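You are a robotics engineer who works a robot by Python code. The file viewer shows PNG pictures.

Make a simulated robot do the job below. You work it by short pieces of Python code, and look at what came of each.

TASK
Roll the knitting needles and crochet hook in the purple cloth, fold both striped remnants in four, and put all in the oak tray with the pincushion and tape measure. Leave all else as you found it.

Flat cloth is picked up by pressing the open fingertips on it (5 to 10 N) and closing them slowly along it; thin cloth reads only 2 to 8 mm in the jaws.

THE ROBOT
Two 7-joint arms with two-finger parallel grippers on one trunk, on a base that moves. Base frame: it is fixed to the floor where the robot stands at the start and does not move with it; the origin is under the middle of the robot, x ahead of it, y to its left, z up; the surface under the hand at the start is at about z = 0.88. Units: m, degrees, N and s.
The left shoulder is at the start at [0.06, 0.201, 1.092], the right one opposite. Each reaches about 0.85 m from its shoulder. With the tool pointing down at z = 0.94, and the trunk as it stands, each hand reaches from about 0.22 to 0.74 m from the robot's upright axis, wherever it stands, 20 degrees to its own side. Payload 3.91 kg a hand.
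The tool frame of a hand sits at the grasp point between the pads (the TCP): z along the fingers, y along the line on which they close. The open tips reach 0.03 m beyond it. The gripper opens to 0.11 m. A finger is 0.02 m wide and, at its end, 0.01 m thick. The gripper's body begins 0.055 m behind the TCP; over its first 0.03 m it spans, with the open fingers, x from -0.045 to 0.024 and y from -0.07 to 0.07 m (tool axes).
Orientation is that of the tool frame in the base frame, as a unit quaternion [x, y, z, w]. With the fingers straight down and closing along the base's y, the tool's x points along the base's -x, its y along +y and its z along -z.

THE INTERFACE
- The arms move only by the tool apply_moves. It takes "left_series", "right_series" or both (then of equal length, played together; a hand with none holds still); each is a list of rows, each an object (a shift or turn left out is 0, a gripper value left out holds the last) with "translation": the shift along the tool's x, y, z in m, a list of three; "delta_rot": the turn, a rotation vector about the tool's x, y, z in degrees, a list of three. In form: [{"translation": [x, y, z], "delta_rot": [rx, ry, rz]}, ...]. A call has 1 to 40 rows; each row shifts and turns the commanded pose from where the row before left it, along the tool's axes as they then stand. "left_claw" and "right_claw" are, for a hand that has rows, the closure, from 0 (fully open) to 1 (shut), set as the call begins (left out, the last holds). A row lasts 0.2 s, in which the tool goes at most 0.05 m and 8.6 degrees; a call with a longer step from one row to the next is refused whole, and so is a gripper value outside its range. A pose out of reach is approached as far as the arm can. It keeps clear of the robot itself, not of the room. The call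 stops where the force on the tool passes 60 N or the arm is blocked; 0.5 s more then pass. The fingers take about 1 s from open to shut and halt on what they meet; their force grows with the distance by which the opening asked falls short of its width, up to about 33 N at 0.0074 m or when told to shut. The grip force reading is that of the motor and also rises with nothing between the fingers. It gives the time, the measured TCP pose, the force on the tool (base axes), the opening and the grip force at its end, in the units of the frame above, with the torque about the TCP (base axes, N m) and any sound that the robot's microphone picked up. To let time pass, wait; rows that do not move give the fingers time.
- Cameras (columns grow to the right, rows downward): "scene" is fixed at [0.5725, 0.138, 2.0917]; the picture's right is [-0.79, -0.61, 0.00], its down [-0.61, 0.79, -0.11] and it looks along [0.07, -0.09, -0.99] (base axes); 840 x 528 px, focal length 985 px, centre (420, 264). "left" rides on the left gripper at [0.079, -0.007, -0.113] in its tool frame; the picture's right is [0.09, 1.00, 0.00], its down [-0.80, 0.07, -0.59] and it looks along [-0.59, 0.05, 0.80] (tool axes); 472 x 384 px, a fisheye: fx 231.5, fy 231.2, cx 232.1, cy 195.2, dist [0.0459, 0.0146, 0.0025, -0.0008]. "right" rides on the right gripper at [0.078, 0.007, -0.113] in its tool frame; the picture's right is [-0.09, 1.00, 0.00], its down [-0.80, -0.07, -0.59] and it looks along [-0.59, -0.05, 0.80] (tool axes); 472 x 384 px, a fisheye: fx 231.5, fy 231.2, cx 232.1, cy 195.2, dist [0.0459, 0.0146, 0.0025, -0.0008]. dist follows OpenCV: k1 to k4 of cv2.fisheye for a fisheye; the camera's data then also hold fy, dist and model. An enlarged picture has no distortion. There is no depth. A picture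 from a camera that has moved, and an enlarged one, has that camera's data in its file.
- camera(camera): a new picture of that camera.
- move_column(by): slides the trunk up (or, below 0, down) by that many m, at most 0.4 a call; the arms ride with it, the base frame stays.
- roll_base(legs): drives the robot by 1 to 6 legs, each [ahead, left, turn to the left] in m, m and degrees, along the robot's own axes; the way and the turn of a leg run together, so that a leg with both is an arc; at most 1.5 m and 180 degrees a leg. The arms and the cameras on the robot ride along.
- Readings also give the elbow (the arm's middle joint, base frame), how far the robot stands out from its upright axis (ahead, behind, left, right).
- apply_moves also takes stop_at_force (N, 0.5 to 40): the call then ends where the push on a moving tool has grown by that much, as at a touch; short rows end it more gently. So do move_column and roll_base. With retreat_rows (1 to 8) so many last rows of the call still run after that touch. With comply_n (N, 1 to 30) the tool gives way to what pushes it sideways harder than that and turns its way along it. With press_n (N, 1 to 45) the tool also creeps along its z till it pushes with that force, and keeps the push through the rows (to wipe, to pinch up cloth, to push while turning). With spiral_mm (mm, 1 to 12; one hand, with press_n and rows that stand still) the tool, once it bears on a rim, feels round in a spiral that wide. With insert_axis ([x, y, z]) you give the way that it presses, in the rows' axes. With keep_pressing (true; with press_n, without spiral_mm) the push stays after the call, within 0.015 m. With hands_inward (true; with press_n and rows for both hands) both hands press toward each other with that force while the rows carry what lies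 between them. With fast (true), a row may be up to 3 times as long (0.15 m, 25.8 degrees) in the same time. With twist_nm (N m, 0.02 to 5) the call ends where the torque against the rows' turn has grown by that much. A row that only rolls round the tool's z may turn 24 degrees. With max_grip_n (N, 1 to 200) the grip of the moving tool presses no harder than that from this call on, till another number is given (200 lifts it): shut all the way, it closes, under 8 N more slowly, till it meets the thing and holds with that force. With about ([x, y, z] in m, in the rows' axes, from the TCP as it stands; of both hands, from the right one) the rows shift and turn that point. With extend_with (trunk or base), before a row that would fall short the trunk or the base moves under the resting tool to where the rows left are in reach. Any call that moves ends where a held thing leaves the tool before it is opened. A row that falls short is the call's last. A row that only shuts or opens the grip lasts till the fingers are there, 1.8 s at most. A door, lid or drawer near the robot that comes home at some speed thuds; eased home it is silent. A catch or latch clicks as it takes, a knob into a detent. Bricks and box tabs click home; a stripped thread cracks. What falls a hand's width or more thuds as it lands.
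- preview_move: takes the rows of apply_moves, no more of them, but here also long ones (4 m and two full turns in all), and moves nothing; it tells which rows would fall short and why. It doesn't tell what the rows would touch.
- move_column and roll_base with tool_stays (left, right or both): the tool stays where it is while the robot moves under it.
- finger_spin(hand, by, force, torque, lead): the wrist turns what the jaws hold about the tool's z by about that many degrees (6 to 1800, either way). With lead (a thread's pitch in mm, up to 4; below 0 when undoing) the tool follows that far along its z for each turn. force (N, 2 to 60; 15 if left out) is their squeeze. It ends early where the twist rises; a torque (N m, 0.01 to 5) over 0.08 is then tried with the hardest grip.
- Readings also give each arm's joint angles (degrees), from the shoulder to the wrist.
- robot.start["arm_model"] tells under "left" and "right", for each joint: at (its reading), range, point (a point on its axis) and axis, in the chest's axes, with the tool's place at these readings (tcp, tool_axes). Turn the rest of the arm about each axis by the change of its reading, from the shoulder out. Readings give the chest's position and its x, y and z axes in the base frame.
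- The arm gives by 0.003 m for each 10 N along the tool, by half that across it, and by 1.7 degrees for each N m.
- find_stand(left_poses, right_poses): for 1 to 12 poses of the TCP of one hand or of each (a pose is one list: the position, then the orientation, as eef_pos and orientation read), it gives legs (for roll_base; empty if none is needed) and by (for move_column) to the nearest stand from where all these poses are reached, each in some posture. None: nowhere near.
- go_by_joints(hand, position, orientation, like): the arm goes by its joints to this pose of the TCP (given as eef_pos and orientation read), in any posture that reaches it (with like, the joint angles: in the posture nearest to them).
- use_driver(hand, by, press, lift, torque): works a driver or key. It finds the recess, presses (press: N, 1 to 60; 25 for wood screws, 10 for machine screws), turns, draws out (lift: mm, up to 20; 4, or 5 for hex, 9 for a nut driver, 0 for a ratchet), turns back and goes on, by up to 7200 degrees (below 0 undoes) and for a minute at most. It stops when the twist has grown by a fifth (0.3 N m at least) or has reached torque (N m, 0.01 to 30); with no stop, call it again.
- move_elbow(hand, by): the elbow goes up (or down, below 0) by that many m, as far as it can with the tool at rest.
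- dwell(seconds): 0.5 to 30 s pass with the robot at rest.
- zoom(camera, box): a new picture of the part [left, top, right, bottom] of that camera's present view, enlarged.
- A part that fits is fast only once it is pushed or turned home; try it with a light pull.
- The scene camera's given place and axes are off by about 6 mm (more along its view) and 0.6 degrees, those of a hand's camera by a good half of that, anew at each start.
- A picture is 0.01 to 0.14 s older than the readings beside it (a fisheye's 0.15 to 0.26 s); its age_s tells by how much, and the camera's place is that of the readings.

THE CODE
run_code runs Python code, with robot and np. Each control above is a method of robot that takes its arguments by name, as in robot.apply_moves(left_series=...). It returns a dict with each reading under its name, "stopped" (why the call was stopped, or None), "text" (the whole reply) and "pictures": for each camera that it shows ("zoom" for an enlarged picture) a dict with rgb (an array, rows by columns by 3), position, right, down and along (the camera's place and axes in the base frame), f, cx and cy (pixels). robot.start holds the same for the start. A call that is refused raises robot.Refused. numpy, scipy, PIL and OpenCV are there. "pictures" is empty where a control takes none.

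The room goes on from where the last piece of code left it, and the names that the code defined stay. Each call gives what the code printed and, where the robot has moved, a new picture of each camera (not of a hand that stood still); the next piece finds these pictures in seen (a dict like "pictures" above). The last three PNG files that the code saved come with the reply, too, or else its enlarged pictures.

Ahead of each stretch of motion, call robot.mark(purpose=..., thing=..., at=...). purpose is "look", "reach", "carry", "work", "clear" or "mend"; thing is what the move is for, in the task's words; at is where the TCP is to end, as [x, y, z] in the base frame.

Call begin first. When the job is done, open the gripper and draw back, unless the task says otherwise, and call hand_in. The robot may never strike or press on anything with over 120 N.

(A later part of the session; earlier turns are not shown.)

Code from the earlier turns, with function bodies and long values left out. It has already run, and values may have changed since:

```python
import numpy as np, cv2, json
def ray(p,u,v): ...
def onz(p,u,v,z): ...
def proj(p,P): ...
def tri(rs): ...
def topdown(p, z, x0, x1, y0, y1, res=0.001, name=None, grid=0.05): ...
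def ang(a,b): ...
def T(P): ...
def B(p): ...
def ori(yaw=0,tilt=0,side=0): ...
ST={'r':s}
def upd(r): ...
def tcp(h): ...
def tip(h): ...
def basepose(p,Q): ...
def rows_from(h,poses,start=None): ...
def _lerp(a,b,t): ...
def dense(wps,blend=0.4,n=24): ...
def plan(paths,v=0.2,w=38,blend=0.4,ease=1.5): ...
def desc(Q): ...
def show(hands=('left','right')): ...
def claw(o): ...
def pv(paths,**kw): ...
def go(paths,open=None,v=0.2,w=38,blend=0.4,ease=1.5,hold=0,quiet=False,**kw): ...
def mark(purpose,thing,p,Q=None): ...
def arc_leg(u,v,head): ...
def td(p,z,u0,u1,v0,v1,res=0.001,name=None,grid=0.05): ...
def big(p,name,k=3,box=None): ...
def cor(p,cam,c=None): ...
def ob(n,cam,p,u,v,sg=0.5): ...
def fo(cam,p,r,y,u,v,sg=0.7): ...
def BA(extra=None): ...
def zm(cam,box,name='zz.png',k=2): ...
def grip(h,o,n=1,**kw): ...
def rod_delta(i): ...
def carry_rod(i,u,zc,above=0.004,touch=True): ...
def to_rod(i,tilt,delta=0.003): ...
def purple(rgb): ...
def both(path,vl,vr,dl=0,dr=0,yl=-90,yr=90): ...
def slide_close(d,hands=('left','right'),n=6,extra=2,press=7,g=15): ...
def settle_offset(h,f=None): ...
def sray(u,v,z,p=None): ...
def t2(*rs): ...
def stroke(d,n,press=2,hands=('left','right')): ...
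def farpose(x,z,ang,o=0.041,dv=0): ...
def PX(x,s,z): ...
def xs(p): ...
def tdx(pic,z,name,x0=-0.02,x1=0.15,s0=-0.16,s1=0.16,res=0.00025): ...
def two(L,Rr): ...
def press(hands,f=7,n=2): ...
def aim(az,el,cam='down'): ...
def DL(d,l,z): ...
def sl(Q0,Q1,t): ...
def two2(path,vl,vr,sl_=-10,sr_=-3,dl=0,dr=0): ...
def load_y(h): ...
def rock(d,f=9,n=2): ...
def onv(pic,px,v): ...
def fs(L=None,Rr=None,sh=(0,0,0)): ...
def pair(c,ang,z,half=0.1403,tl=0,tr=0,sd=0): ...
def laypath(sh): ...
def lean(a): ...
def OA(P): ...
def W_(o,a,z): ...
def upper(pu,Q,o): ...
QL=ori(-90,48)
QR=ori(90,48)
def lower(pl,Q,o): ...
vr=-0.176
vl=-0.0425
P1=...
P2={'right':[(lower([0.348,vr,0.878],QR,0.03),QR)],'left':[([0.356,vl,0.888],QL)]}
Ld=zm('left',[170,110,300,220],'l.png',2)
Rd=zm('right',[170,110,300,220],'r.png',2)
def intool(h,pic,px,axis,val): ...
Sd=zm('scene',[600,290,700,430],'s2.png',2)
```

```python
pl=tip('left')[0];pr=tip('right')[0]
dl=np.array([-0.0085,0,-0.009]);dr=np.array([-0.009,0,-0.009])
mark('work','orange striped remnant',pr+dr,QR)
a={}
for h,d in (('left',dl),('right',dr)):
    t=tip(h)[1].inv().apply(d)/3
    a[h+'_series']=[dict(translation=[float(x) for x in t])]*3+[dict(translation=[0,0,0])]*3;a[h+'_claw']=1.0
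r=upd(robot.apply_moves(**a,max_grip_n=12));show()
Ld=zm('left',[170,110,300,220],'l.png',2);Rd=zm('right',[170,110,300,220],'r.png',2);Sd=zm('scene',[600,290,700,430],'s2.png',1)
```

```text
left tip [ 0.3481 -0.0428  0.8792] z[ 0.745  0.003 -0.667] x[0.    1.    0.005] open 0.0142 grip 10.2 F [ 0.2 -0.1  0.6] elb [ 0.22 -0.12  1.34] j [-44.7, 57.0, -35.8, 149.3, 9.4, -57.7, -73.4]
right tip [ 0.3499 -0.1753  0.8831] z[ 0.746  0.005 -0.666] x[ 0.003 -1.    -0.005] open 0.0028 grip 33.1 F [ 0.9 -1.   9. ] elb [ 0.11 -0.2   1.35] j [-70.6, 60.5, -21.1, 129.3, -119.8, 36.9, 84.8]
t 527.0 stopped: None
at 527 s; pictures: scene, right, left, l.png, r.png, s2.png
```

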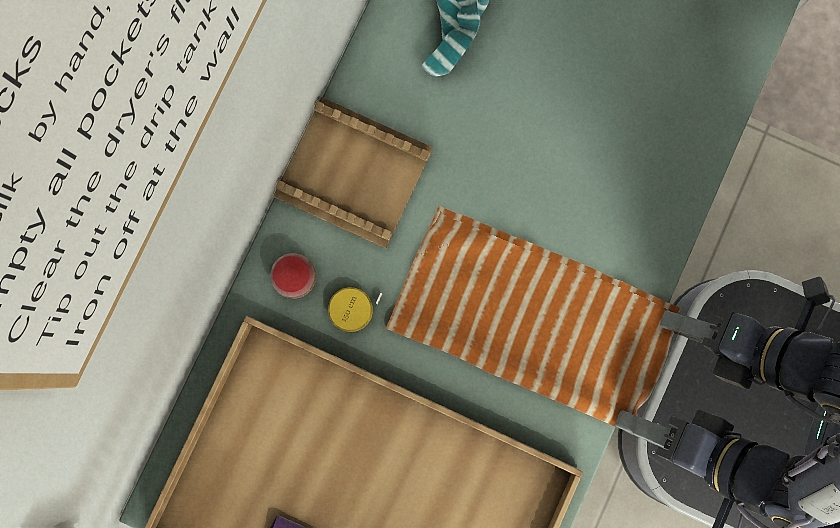

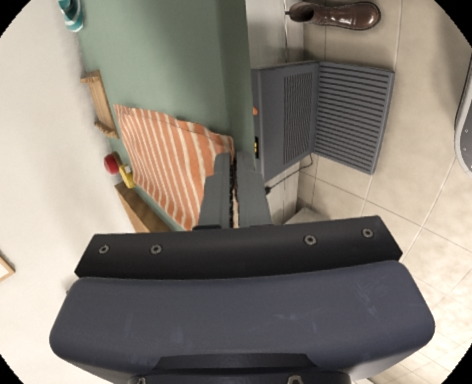

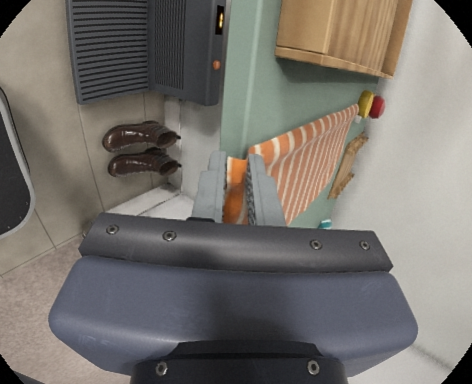

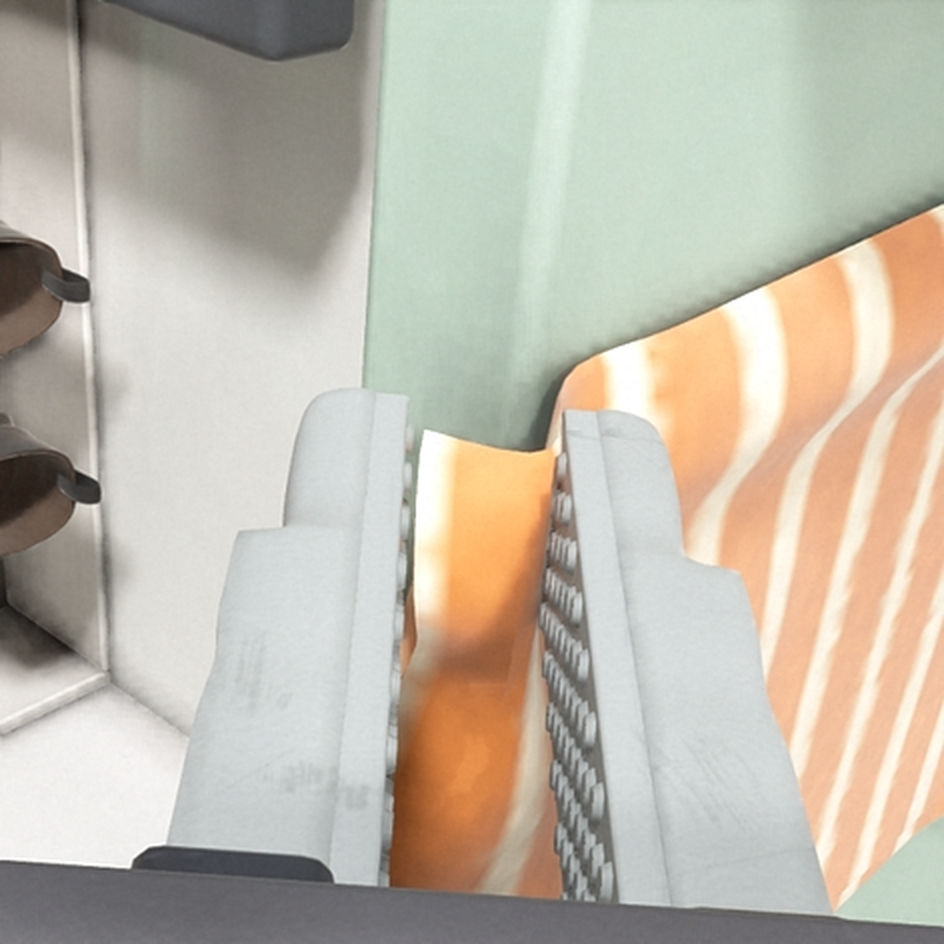

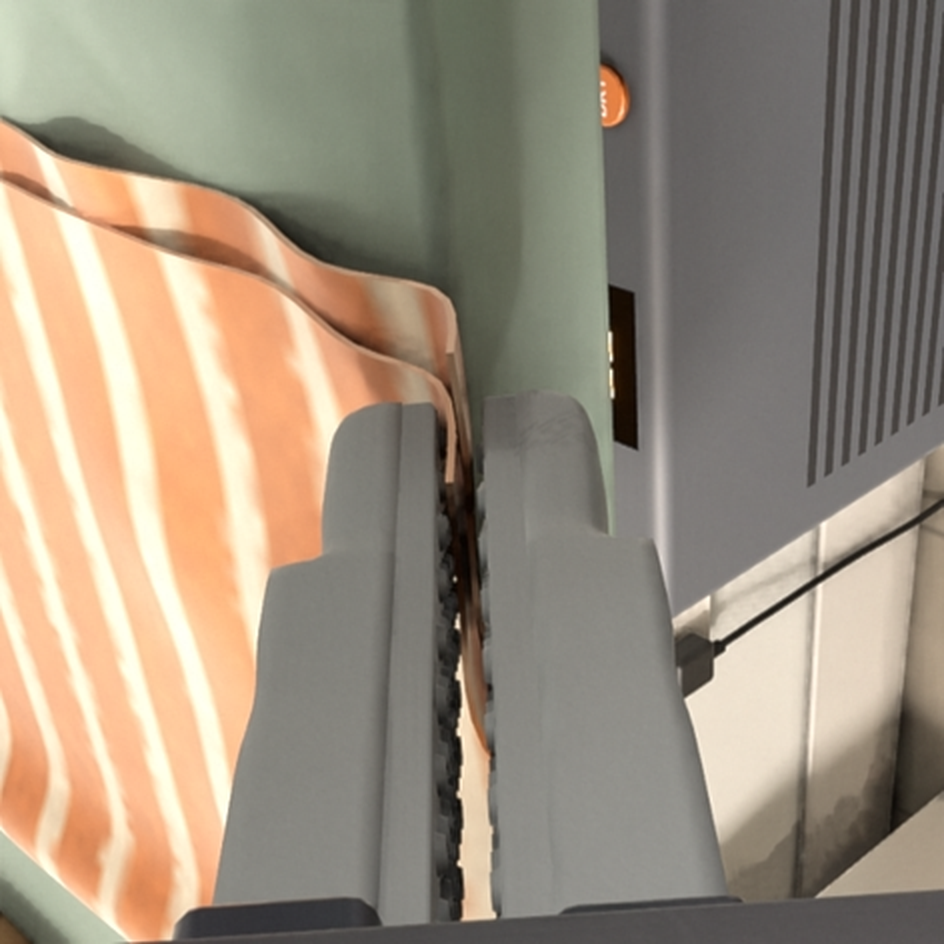

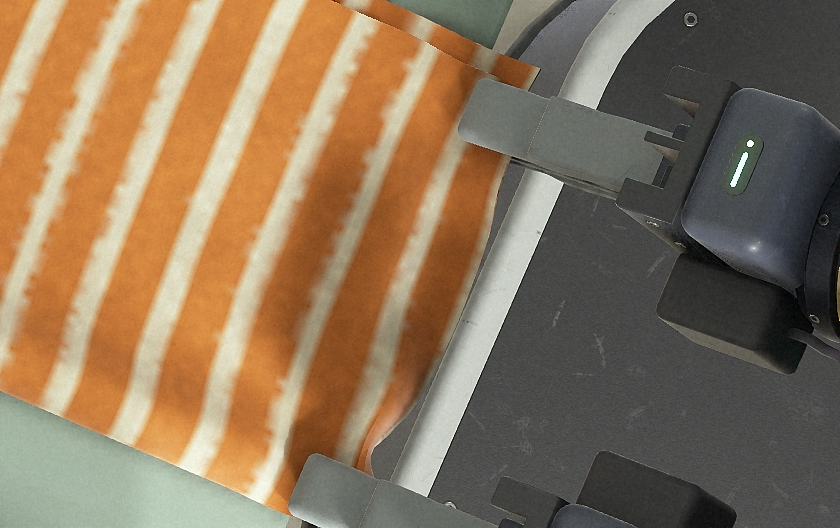

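```python
vl=-0.0428;vr=-0.1755
P=both([(0.352,0.895,46),(0.358,0.93,42)],vl,vr)
pv(P,v=0.08)
mark('work','orange striped remnant',[0.358,vr,0.93],ori(90,42))
r=go(P,v=0.08,hold=2)
Ld=zm('left',[170,110,300,220],'l.png',2);Rd=zm('right',[170,110,300,220],'r.png',2)
```

```text
rows 5 every row is in reach
left tip [ 0.358  -0.0424  0.9303] z[ 0.668  0.004 -0.744] x[-0.004  1.     0.002] open 0.0140 grip 9.5 F [-0.1 -0.2 -0.4] elb [ 0.12 -0.06  1.41] j [-57.0, 36.3, -47.8, 146.1, 9.8, -27.8, -83.7]
right tip [ 0.3575 -0.1748  0.9264] z[ 0.663 -0.001 -0.749] x[ 0.002 -1.     0.003] open 0.0023 grip 11.5 F [-0.2 -0.8  0.1] elb [ 0.08 -0.24  1.38] j [-75.6, 50.3, -30.6, 126.9, -99.3, 21.4, 57.2]
t 528.7 stopped: None
at 529 s; pictures: scene, right, left, l.png, r.png
```

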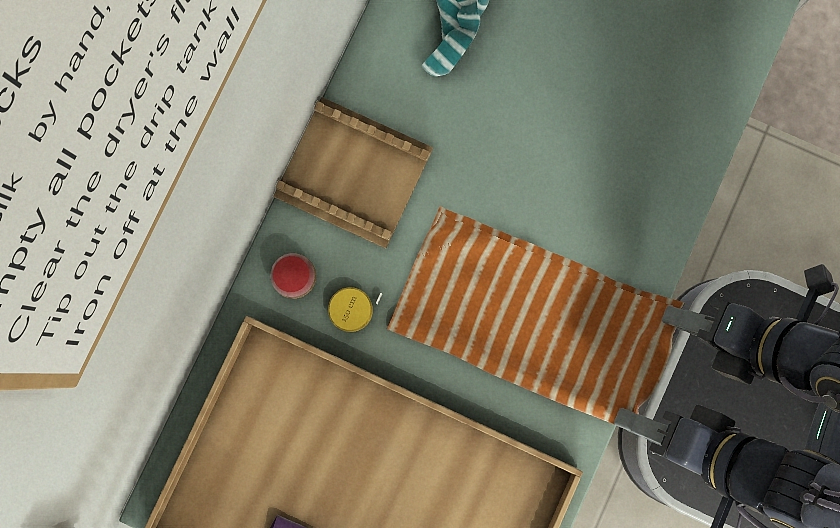

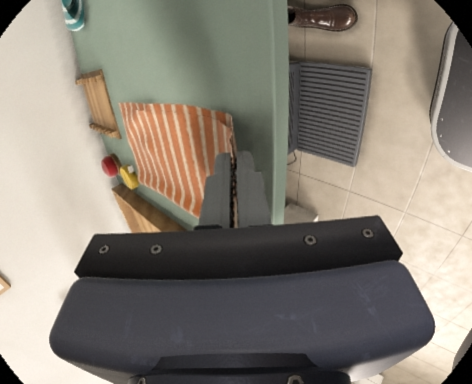

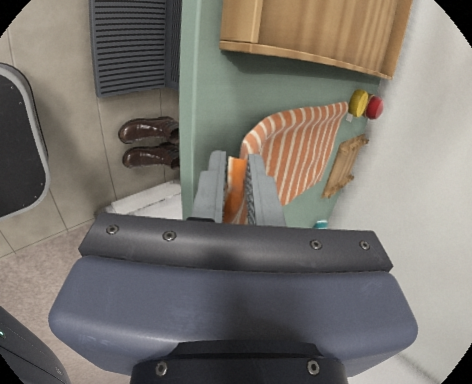

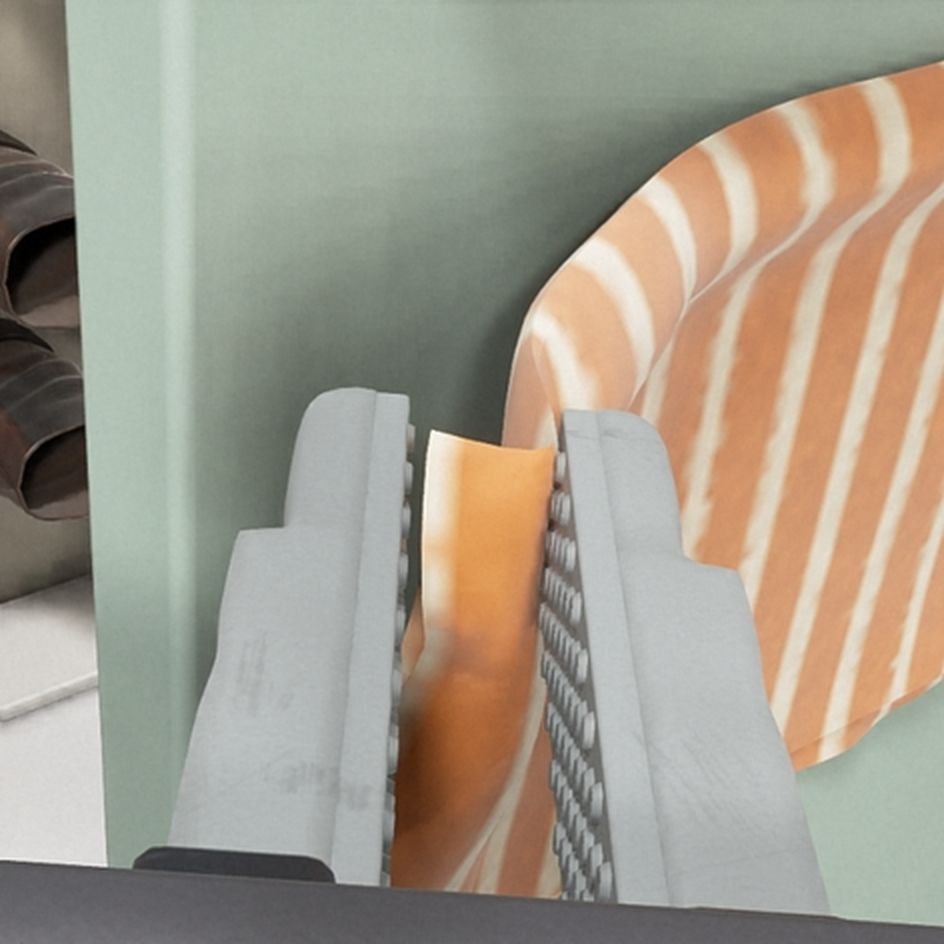

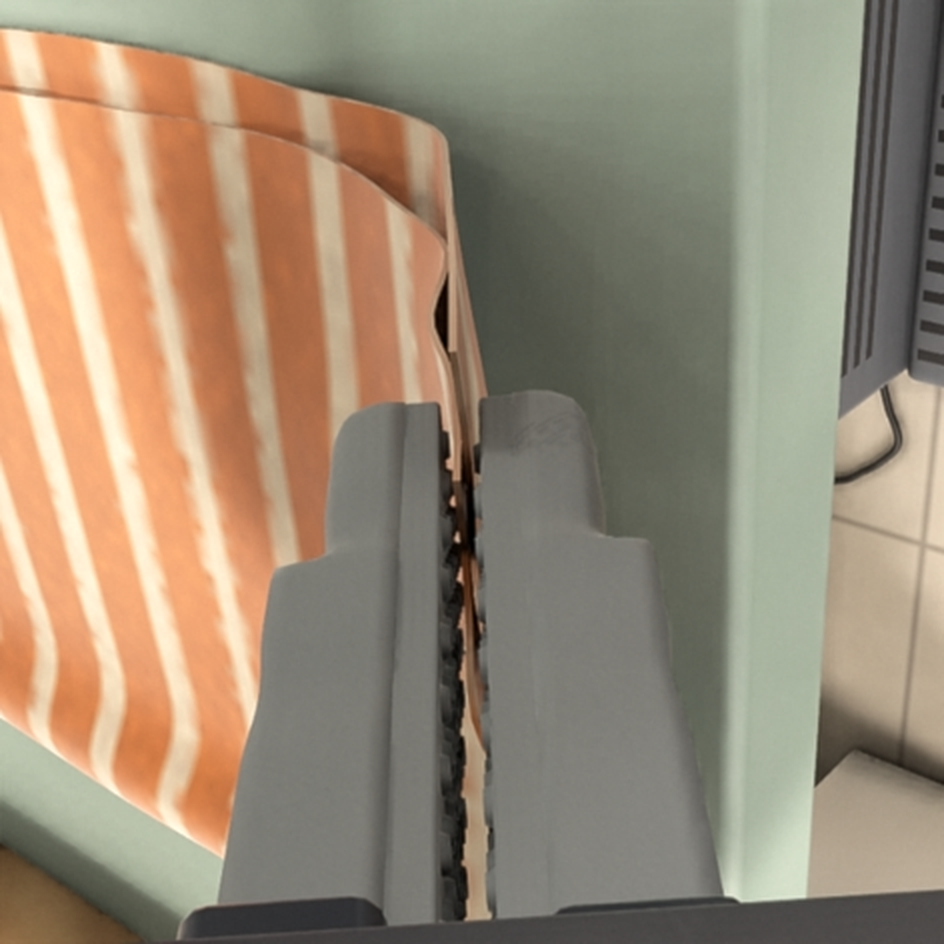

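```python
L=robot.camera(camera='left')['pictures']['left']
for px in [(118,133),(122,160),(93,96),(90,10),(97,210)]:
    print(px,T(onz(cor(L,'left'),px[0],px[1],0.0)))
d=vl-vr
def bothc(path,d):
    return {'left':[([u,v+d/2,z],ori(-90,t)) for u,v,z,t in path],'right':[([u,v-d/2,z],ori(90,t)) for u,v,z,t in path]}
vc=(vl+vr)/2
P=bothc([(0.38,vc,1.02,38),(0.42,vc-0.01,1.14,35),(0.45,-0.2,1.25,35)],d)
pv(P,v=0.2)
# fold, shifted by the base move
su,sv=0.154,0.335
F=[(0.62,0.135,1.20,35),(0.70,0.135,1.08,35),(0.80,0.135,0.98,38),(0.72,0.135,0.96,38),(0.615,0.135,0.905,35)]
P2=bothc([(0.38,vc,1.02,38),(0.45,-0.2,1.25,35)]+[(u-su,v-sv,z,t) for u,v,z,t in F],d)
pv(P2,v=0.24)
```

```text
(118, 133) [ 0.5191 -0.3566  0.    ]
(122, 160) [ 0.5184 -0.4983  0.    ]
(93, 96) [ 0.4304 -0.1666  0.    ]
(90, 10) [0.4469 0.1747 0.    ]
(97, 210) [ 0.3317 -0.7305  0.    ]
rows 11 every row is in reach
rows 20 every row is in reach
at 529 s; pictures: scene
```

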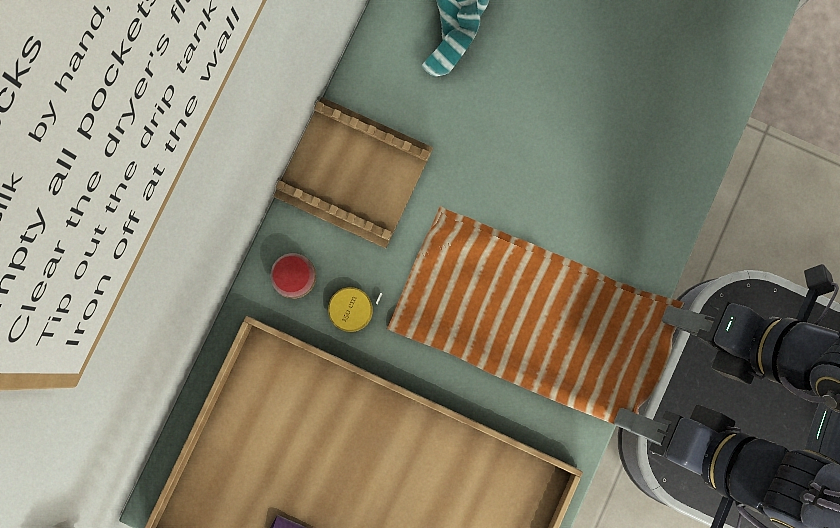

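```python
su=0.124
P2=bothc([(0.38,vc,1.02,38),(0.47,-0.2,1.25,35)]+[(u-su,v-sv,z,t) for u,v,z,t in F],d)
pv(P2,v=0.24)
P=bothc([(0.385,vc,1.02,38),(0.44,vc-0.005,1.16,35),(0.47,-0.17,1.25,35)],d)
mark('carry','orange striped remnant',[0.47,-0.17-d/2,1.25],ori(90,35))
r=go(P,v=0.18,hold=1)
Ld=zm('left',[120,60,360,260],'l.png',2);Rd=zm('right',[110,60,350,260],'r.png',2)
```

```text
rows 20 every row is in reach
left tip [ 0.4692 -0.1046  1.2495] z[ 0.575 -0.002 -0.818] x[ 0.002  1.    -0.001] open 0.0140 grip 10.3 F [-0.1  0.  -0.6] elb [ 0.02 -0.09  1.42] j [-88.2, 36.3, -87.6, 84.2, 14.8, 59.1, -87.4]
right tip [ 0.4698 -0.2367  1.2499] z[ 0.572  0.003 -0.82 ] x[ 0.001 -1.    -0.003] open 0.0023 grip 10.9 F [ 0.1 -0.3 -0.1] elb [ 0.09 -0.43  1.42] j [-49.2, 19.5, -11.9, 79.6, -34.3, 66.4, -48.0]
t 532.1 stopped: None
at 533 s; pictures: scene, right, left, l.png, r.png
```

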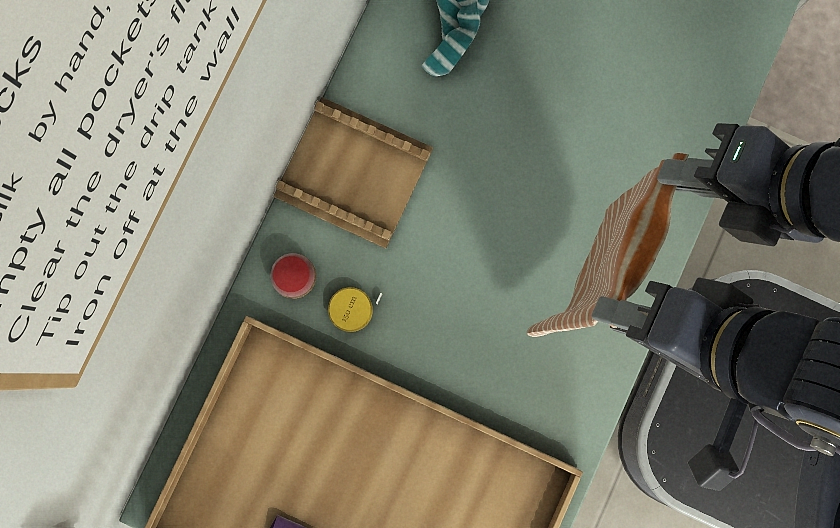

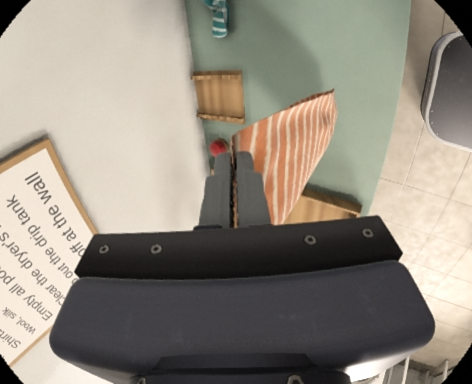

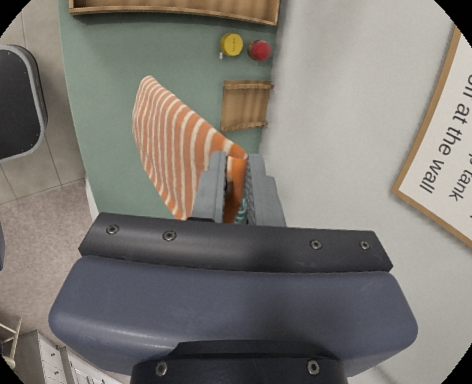

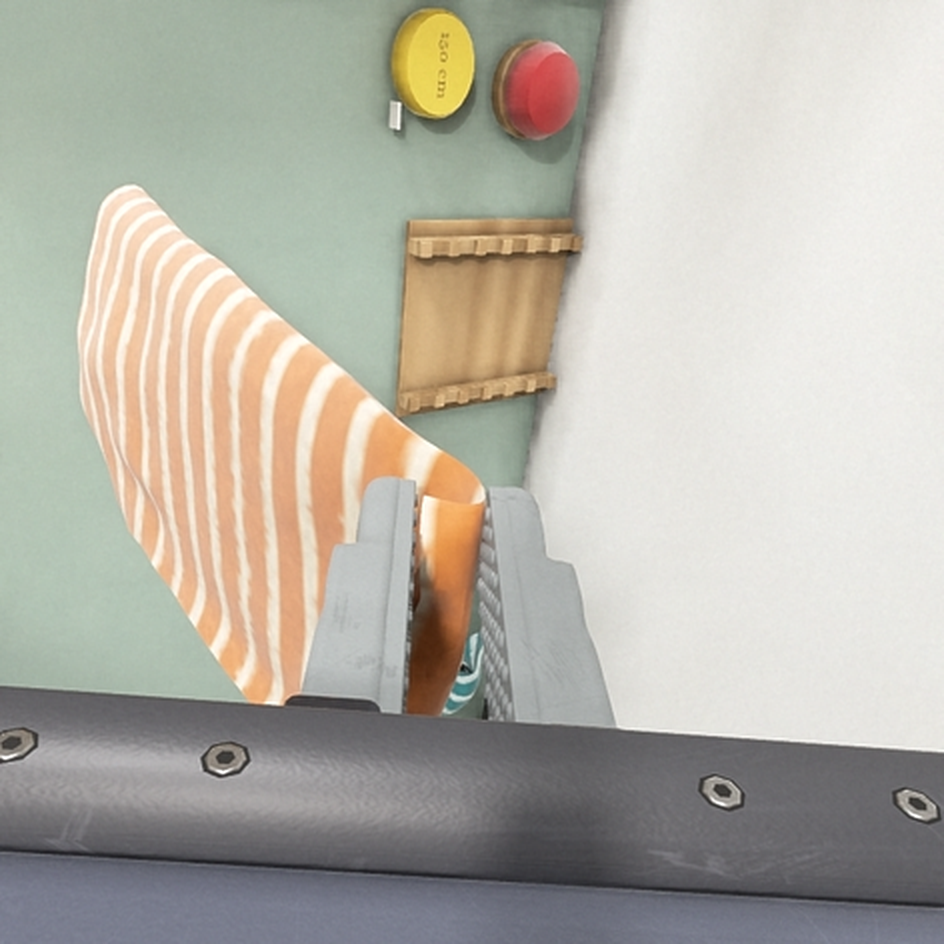

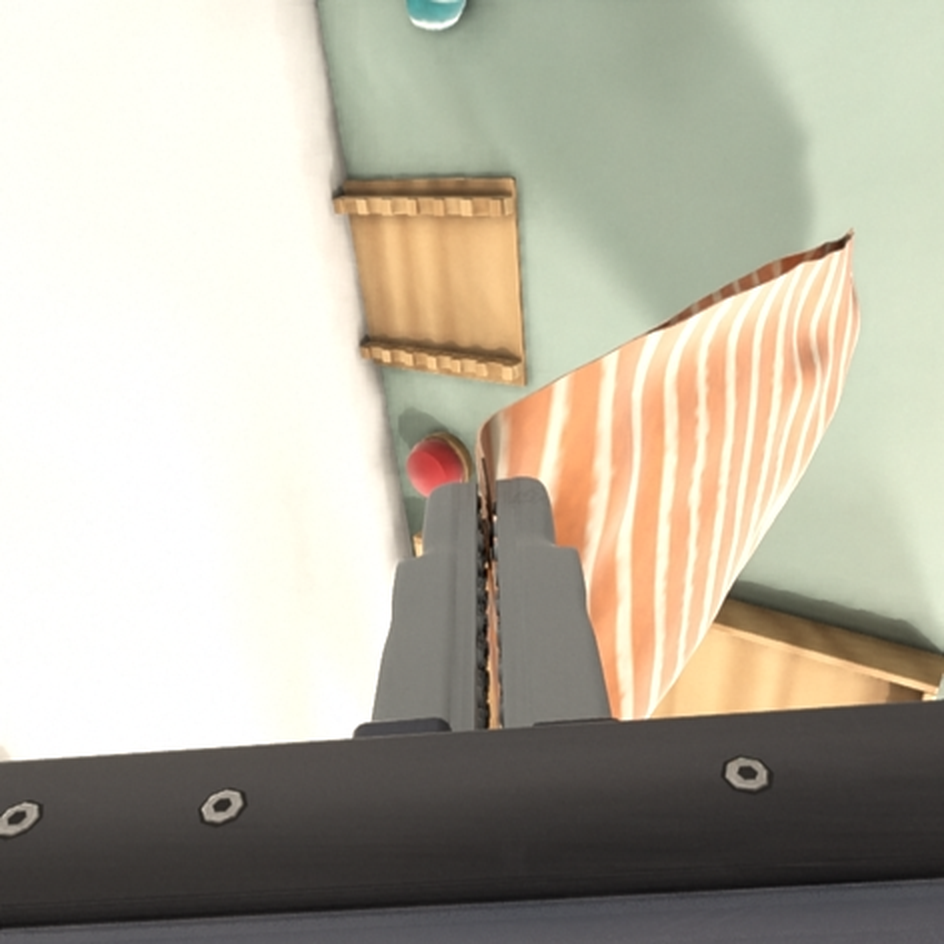

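```python
S=robot.camera(camera='scene')['pictures']['scene'];Sd=zm('scene',[510,140,720,350],'s2.png',2)
print('BL',t2(ray(cor(Ld,'left'),130/2,186/2),ray(cor(S,'scene'),528,333)))
for px in [(610,205),(620,195),(600,225)]:
    print('BR',t2(ray(cor(Rd,'right'),852/2,233/2),ray(cor(S,'scene'),*px)))
```

```text
BL (array([ 0.502 , -0.0859,  0.9356]), [0.0009, 0.0009])
BR (array([ 0.4721, -0.2455,  0.9835]), [0.0112, 0.0112])
BR (array([ 0.4679, -0.2524,  1.0127]), [0.0132, 0.0132])
BR (array([ 0.4747, -0.233 ,  0.9406]), [0.0041, 0.0041])
at 534 s; pictures: s2.png
```

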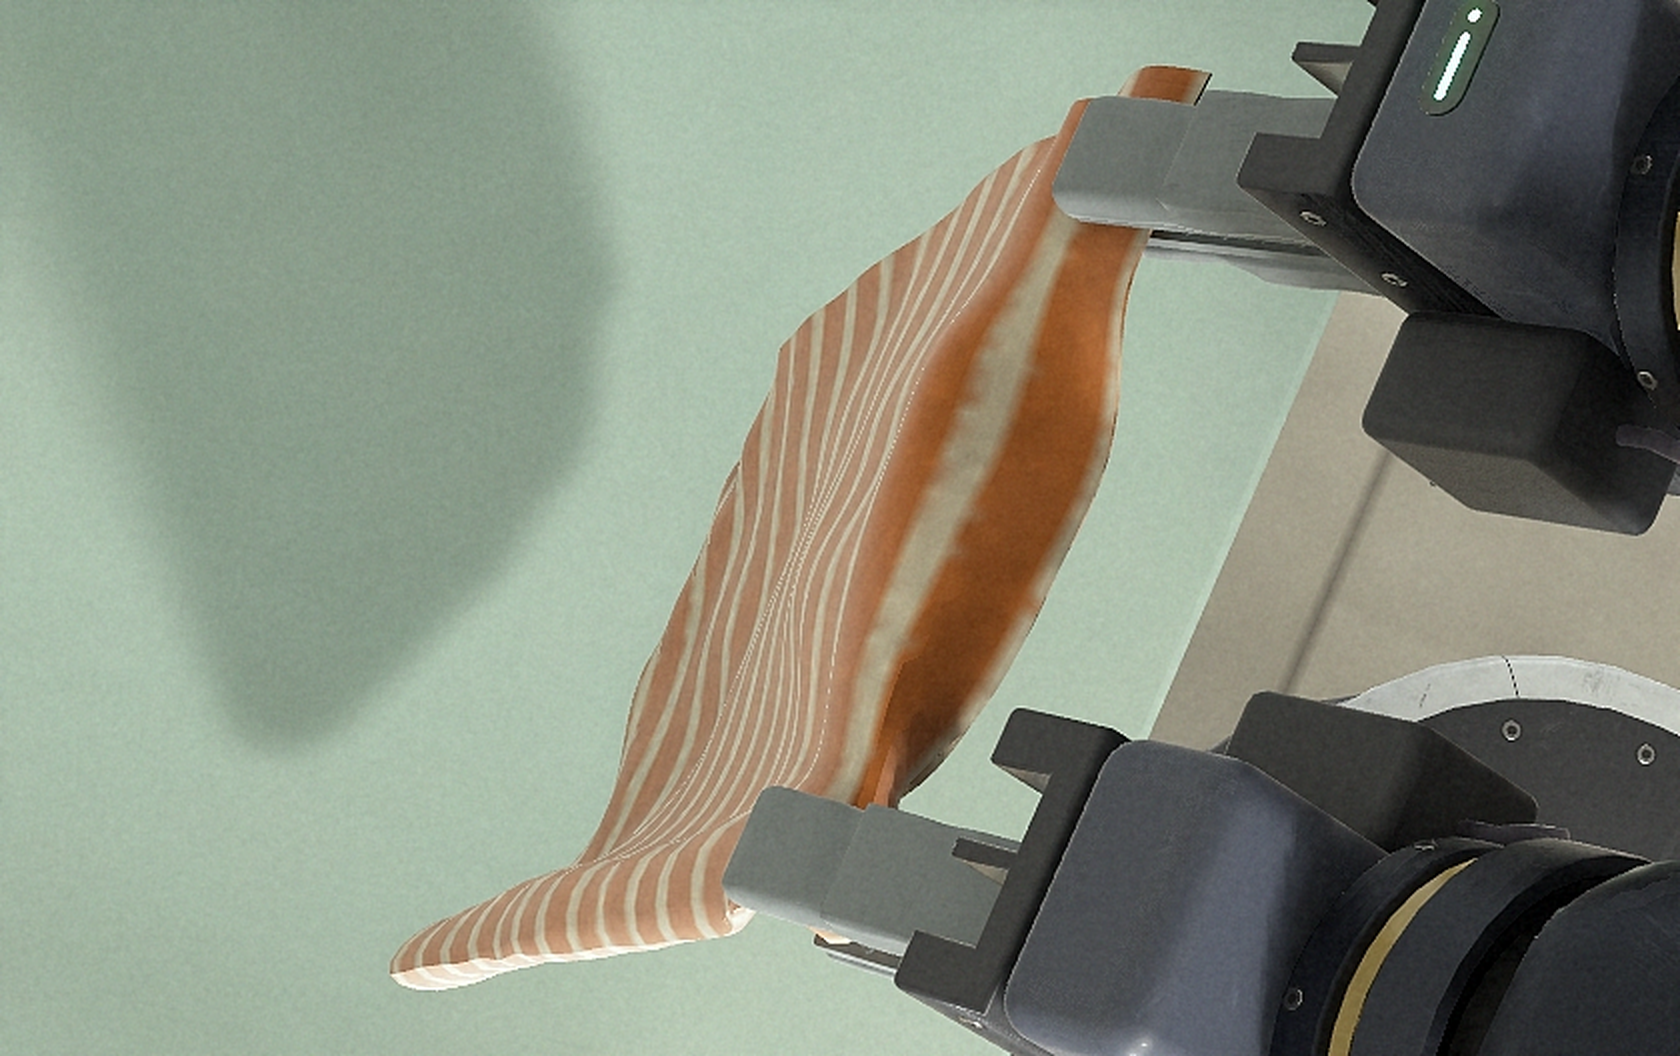

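```python
su,sv=0.09,0.31
vc=0.1394
F=[(0.575,vc,1.207,35),(0.635,vc,1.18,35),(0.70,vc,1.11,35),(0.805,vc,0.985,38),(0.72,vc,0.96,38),(0.615,vc,0.905,35)]
pv(bothc([(u-su,v-sv,z,t) for u,v,z,t in F],d),v=0.2)
```

```text
rows 16 every row is in reach
at 534 s; pictures: scene
```

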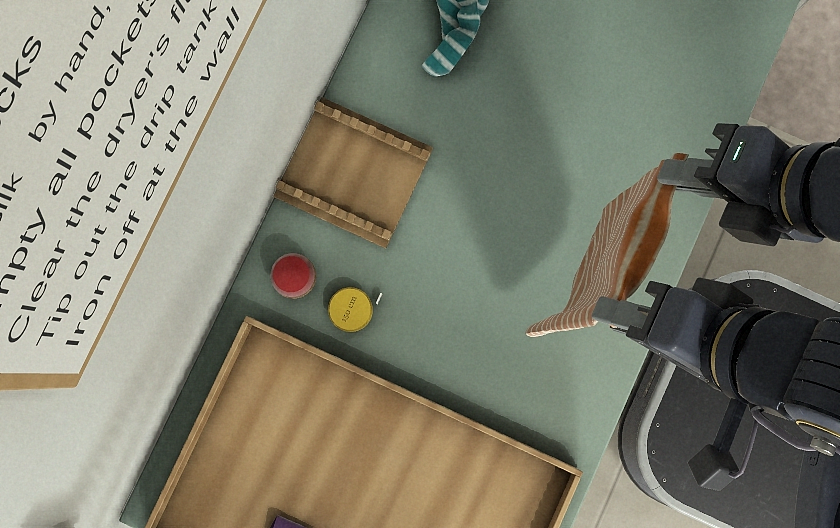

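```python
mark('carry','orange striped remnant',[0.56,vc-d/2,1.25],ori(90,35))
r=upd(robot.roll_base(legs=[arc_leg(0.046,0.11,12.7)]));show()
print(T(np.array(list(ST['r']['robot x, y, heading'][:2])+[0])),ST['r']['robot x, y, heading'])
Ld=zm('left',[100,30,340,230],'l.png',2);Rd=zm('right',[130,30,370,230],'r.png',2)
```

```text
left tip [0.5598 0.2039 1.2493] z[ 0.575 -0.002 -0.818] x[ 0.002  1.    -0.001] open 0.0140 grip 10.0 F [-0.1 -0.1 -0.3] elb [0.11 0.22 1.42] j [-88.1, 36.3, -87.6, 84.2, 14.8, 59.1, -87.4]
right tip [0.5603 0.0716 1.2498] z[ 0.572  0.003 -0.82 ] x[ 0.001 -1.    -0.003] open 0.0023 grip 11.7 F [-0.2 -0.4  0.5] elb [ 0.18 -0.12  1.42] j [-49.2, 19.5, -11.9, 79.6, -34.3, 66.4, -48.0]
t 536.4 stopped: None
[0.0452 0.1129 0.    ] [0.0193, 0.1201, 12.6]
at 538 s; pictures: scene, right, left, l.png, r.png
```

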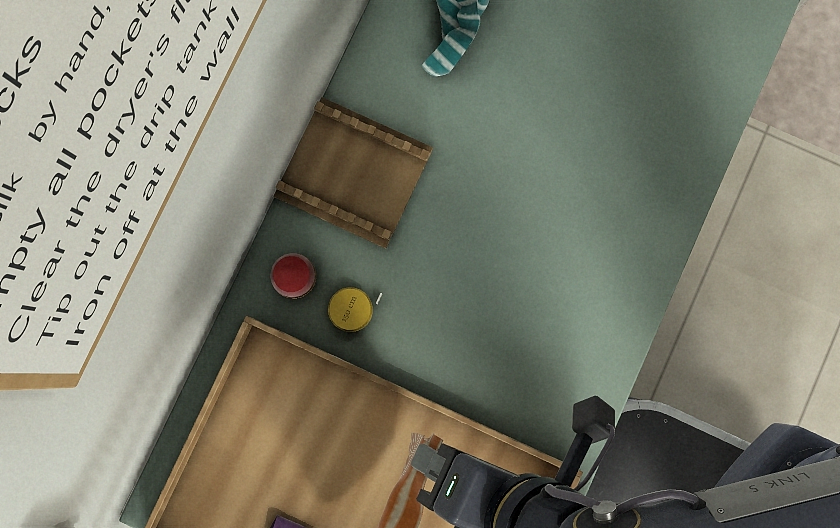

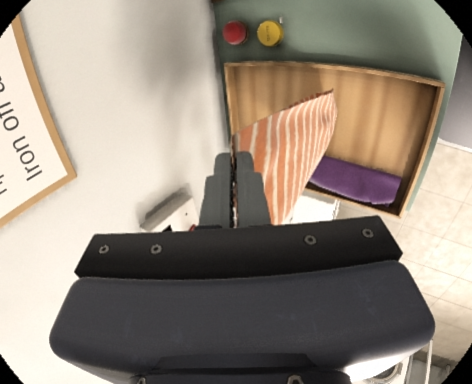

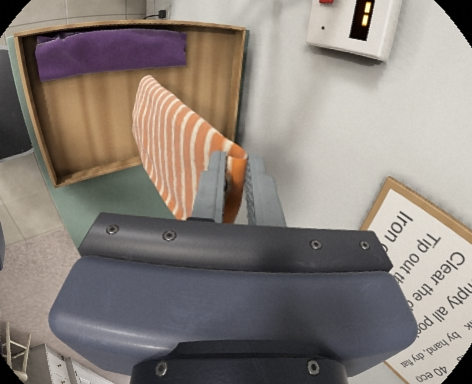

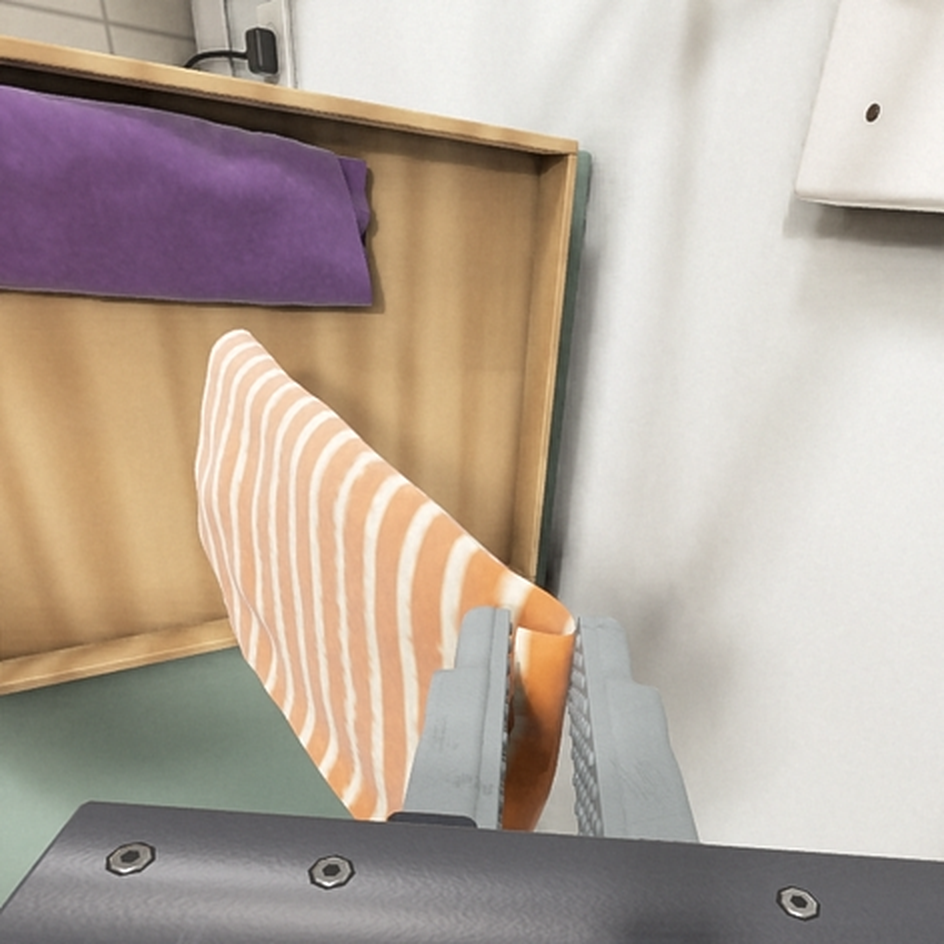

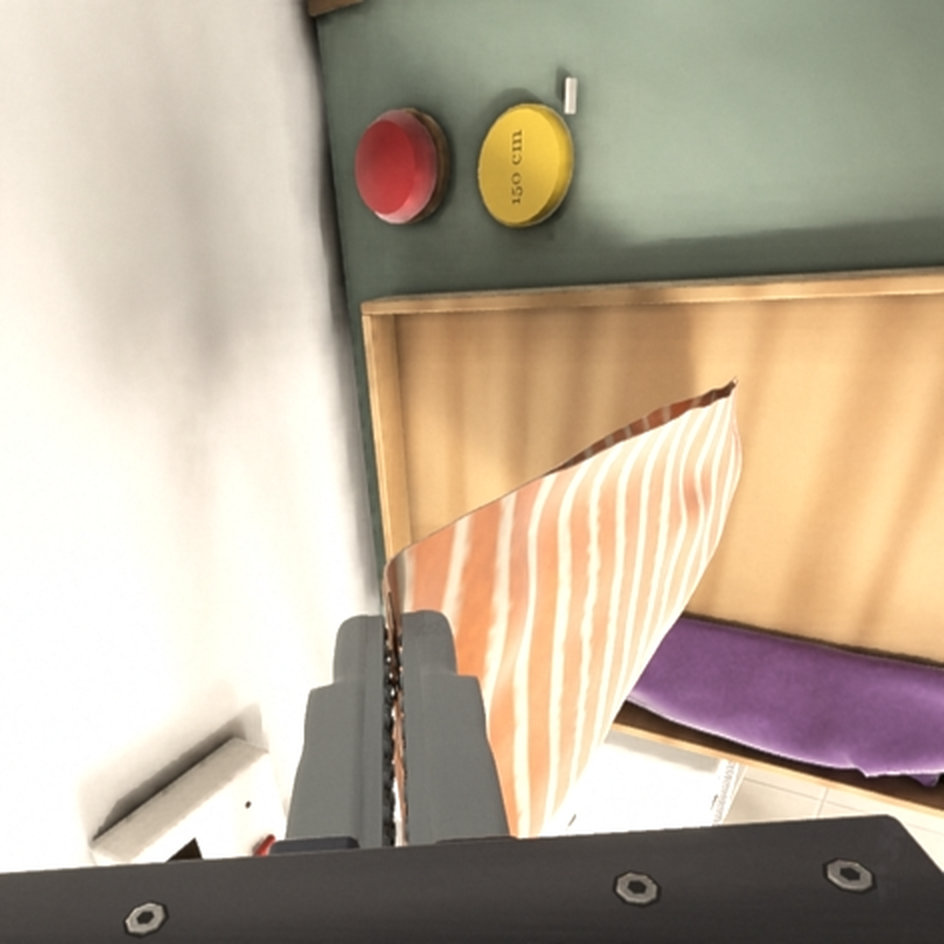

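```python
print(T(onz(cor(Rd,'right'),736/2,380/2,0.936)),T(onz(cor(Ld,'left'),240/2,331/2,0.936)),T(onz(cor(Ld,'left'),370/2,304/2,0.89)))
vc=0.134
P=bothc([(0.575,vc,1.208,35),(0.64,vc,1.175,35),(0.675,vc,1.145,35)],d)
mark('work','orange striped remnant',[0.805,vc-d/2,0.985],ori(90,38))
r=go(P,v=0.1,hold=1)
Ld=zm('left',[60,30,300,230],'l.png',2);Rd=zm('right',[170,30,410,230],'r.png',2)
```

```text
[0.562  0.0771 0.936 ] [0.5914 0.2219 0.936 ] [0.6854 0.2306 0.89  ]
left tip [0.6748 0.1994 1.1444] z[ 0.575 -0.003 -0.818] x[ 0.003  1.    -0.001] open 0.0140 grip 9.8 F [-0.1  0.  -0.1] elb [0.23 0.19 1.38] j [-60.0, 47.1, -67.3, 77.4, 24.5, 46.2, -93.2]
right tip [0.6746 0.067  1.1452] z[ 0.572  0.002 -0.82 ] x[-0.002 -1.    -0.004] open 0.0023 grip 11.5 F [-0.2 -0.3  0.2] elb [ 0.27 -0.08  1.39] j [-35.7, 35.9, -12.1, 73.4, -31.4, 50.2, -53.2]
t 540.1 stopped: None
at 541 s; pictures: scene, right, left, l.png, r.png
```

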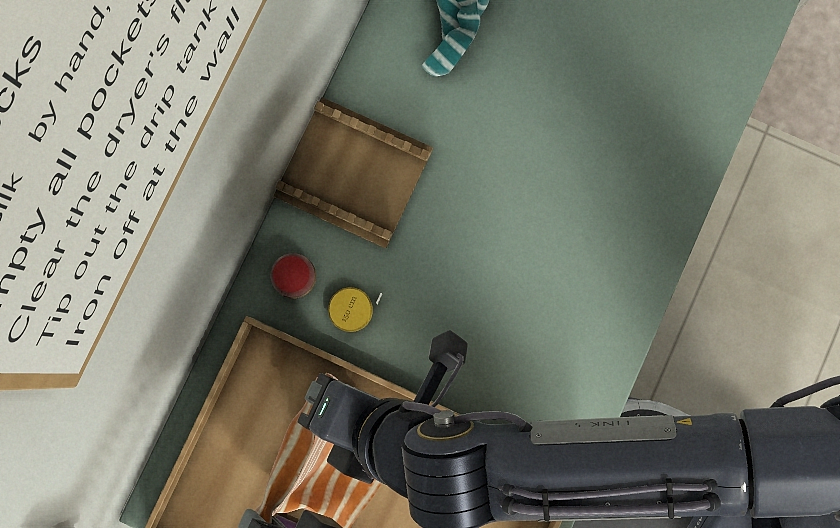

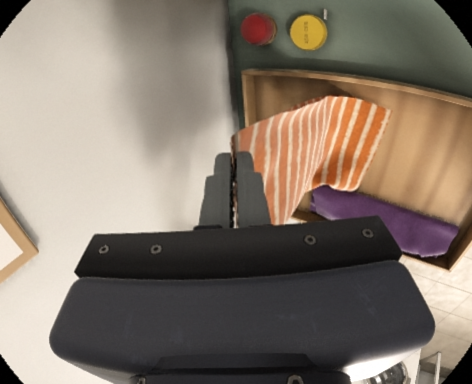

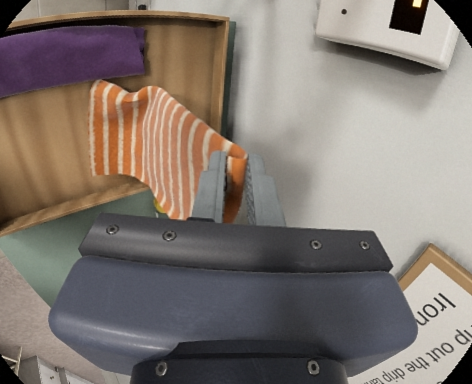

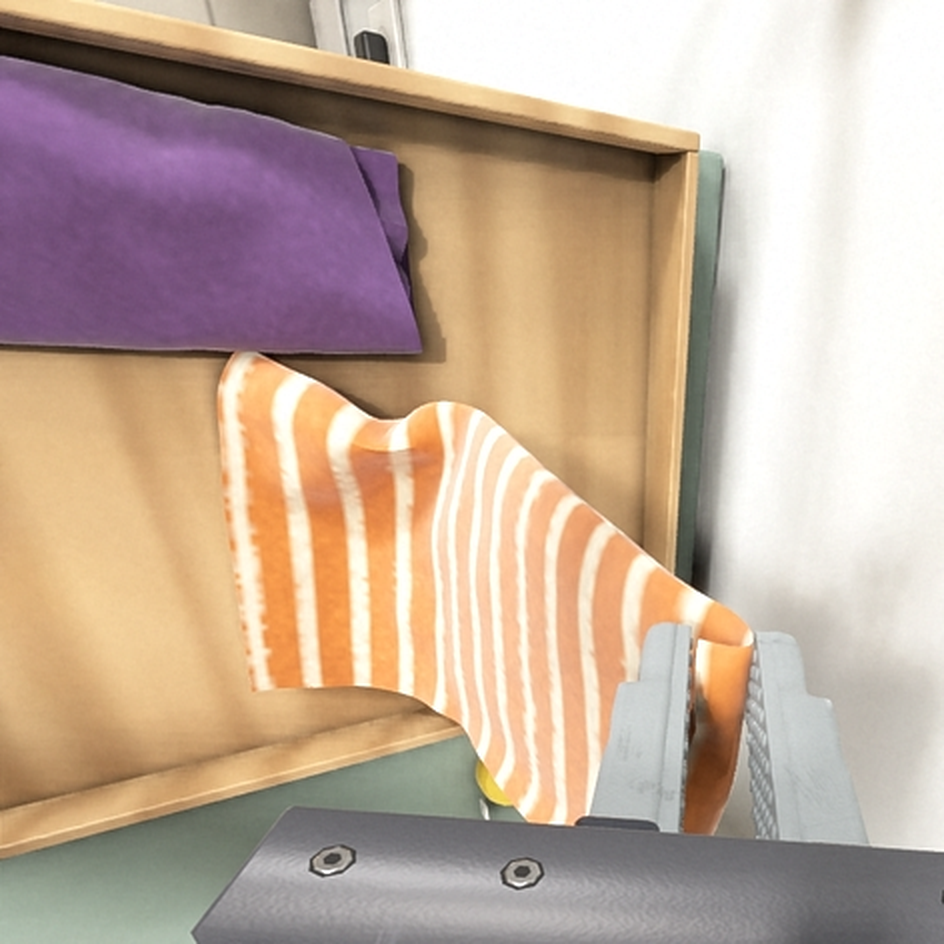

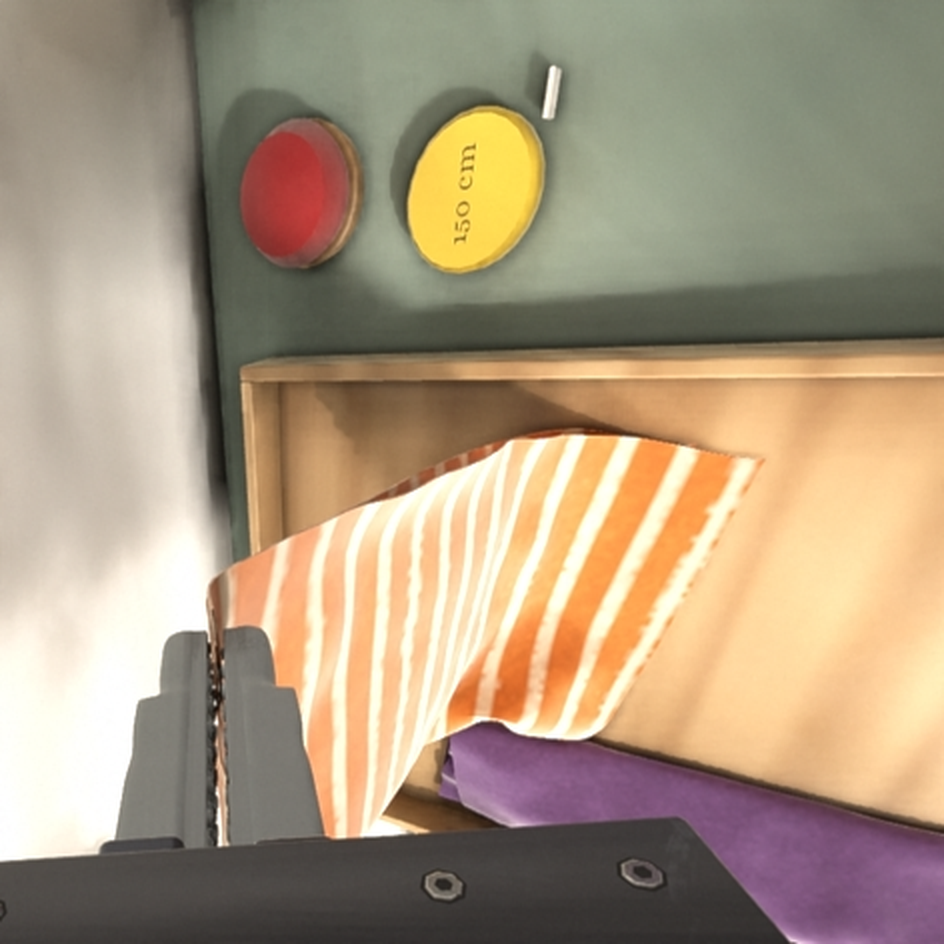

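```python
print('BL',t2(ray(cor(Ld,'left'),236/2,353/2),ray(cor(Rd,'right'),585/2,738/2)))
print('BR',t2(ray(cor(Ld,'left'),254/2,691/2),ray(cor(Rd,'right'),764/2,460/2)))
for px in [(220,385),(232,540),(254,691)]: print(T(onz(cor(Ld,'left'),px[0]/2,px[1]/2,0.891)))
```

```text
BL (array([0.6072, 0.2299, 0.8948]), [0.0025, 0.0025])
BR (array([0.5737, 0.0776, 0.8918]), [0.0012, 0.0012])
[0.601  0.2179 0.891 ]
[0.5873 0.1549 0.891 ]
[0.5749 0.0772 0.891 ]
at 541 s; pictures: none, as the robot has not moved
```

```python
P=bothc([(0.712,vc,1.143,35),(0.755,vc,1.09,36),(0.79,vc,1.03,38),(0.803,vc,0.99,38)],d)
r=go(P,v=0.1,hold=1)
Ld=zm('left',[40,30,280,230],'l.png',2);Rd=zm('right',[190,30,430,230],'r.png',2)
```

```text
left tip [0.8034 0.2016 0.9902] z[ 0.613  0.005 -0.79 ] x[-0.008  1.     0.001] open 0.0140 grip 9.4 F [-0.2 -0.3 -0.1] elb [0.36 0.18 1.27] j [-35.9, 68.5, -54.7, 58.4, 35.2, 34.1, -96.2]
right tip [0.8039 0.067  0.9899] z[ 0.616 -0.004 -0.788] x[-0.003 -1.     0.004] open 0.0023 grip 11.7 F [-0.1 -0.5  0.1] elb [ 0.38 -0.03  1.28] j [-23.3, 62.6, -12.0, 53.8, -31.1, 36.1, -55.7]
t 544.0 stopped: None
at 544 s; pictures: scene, right, left, l.png, r.png
```

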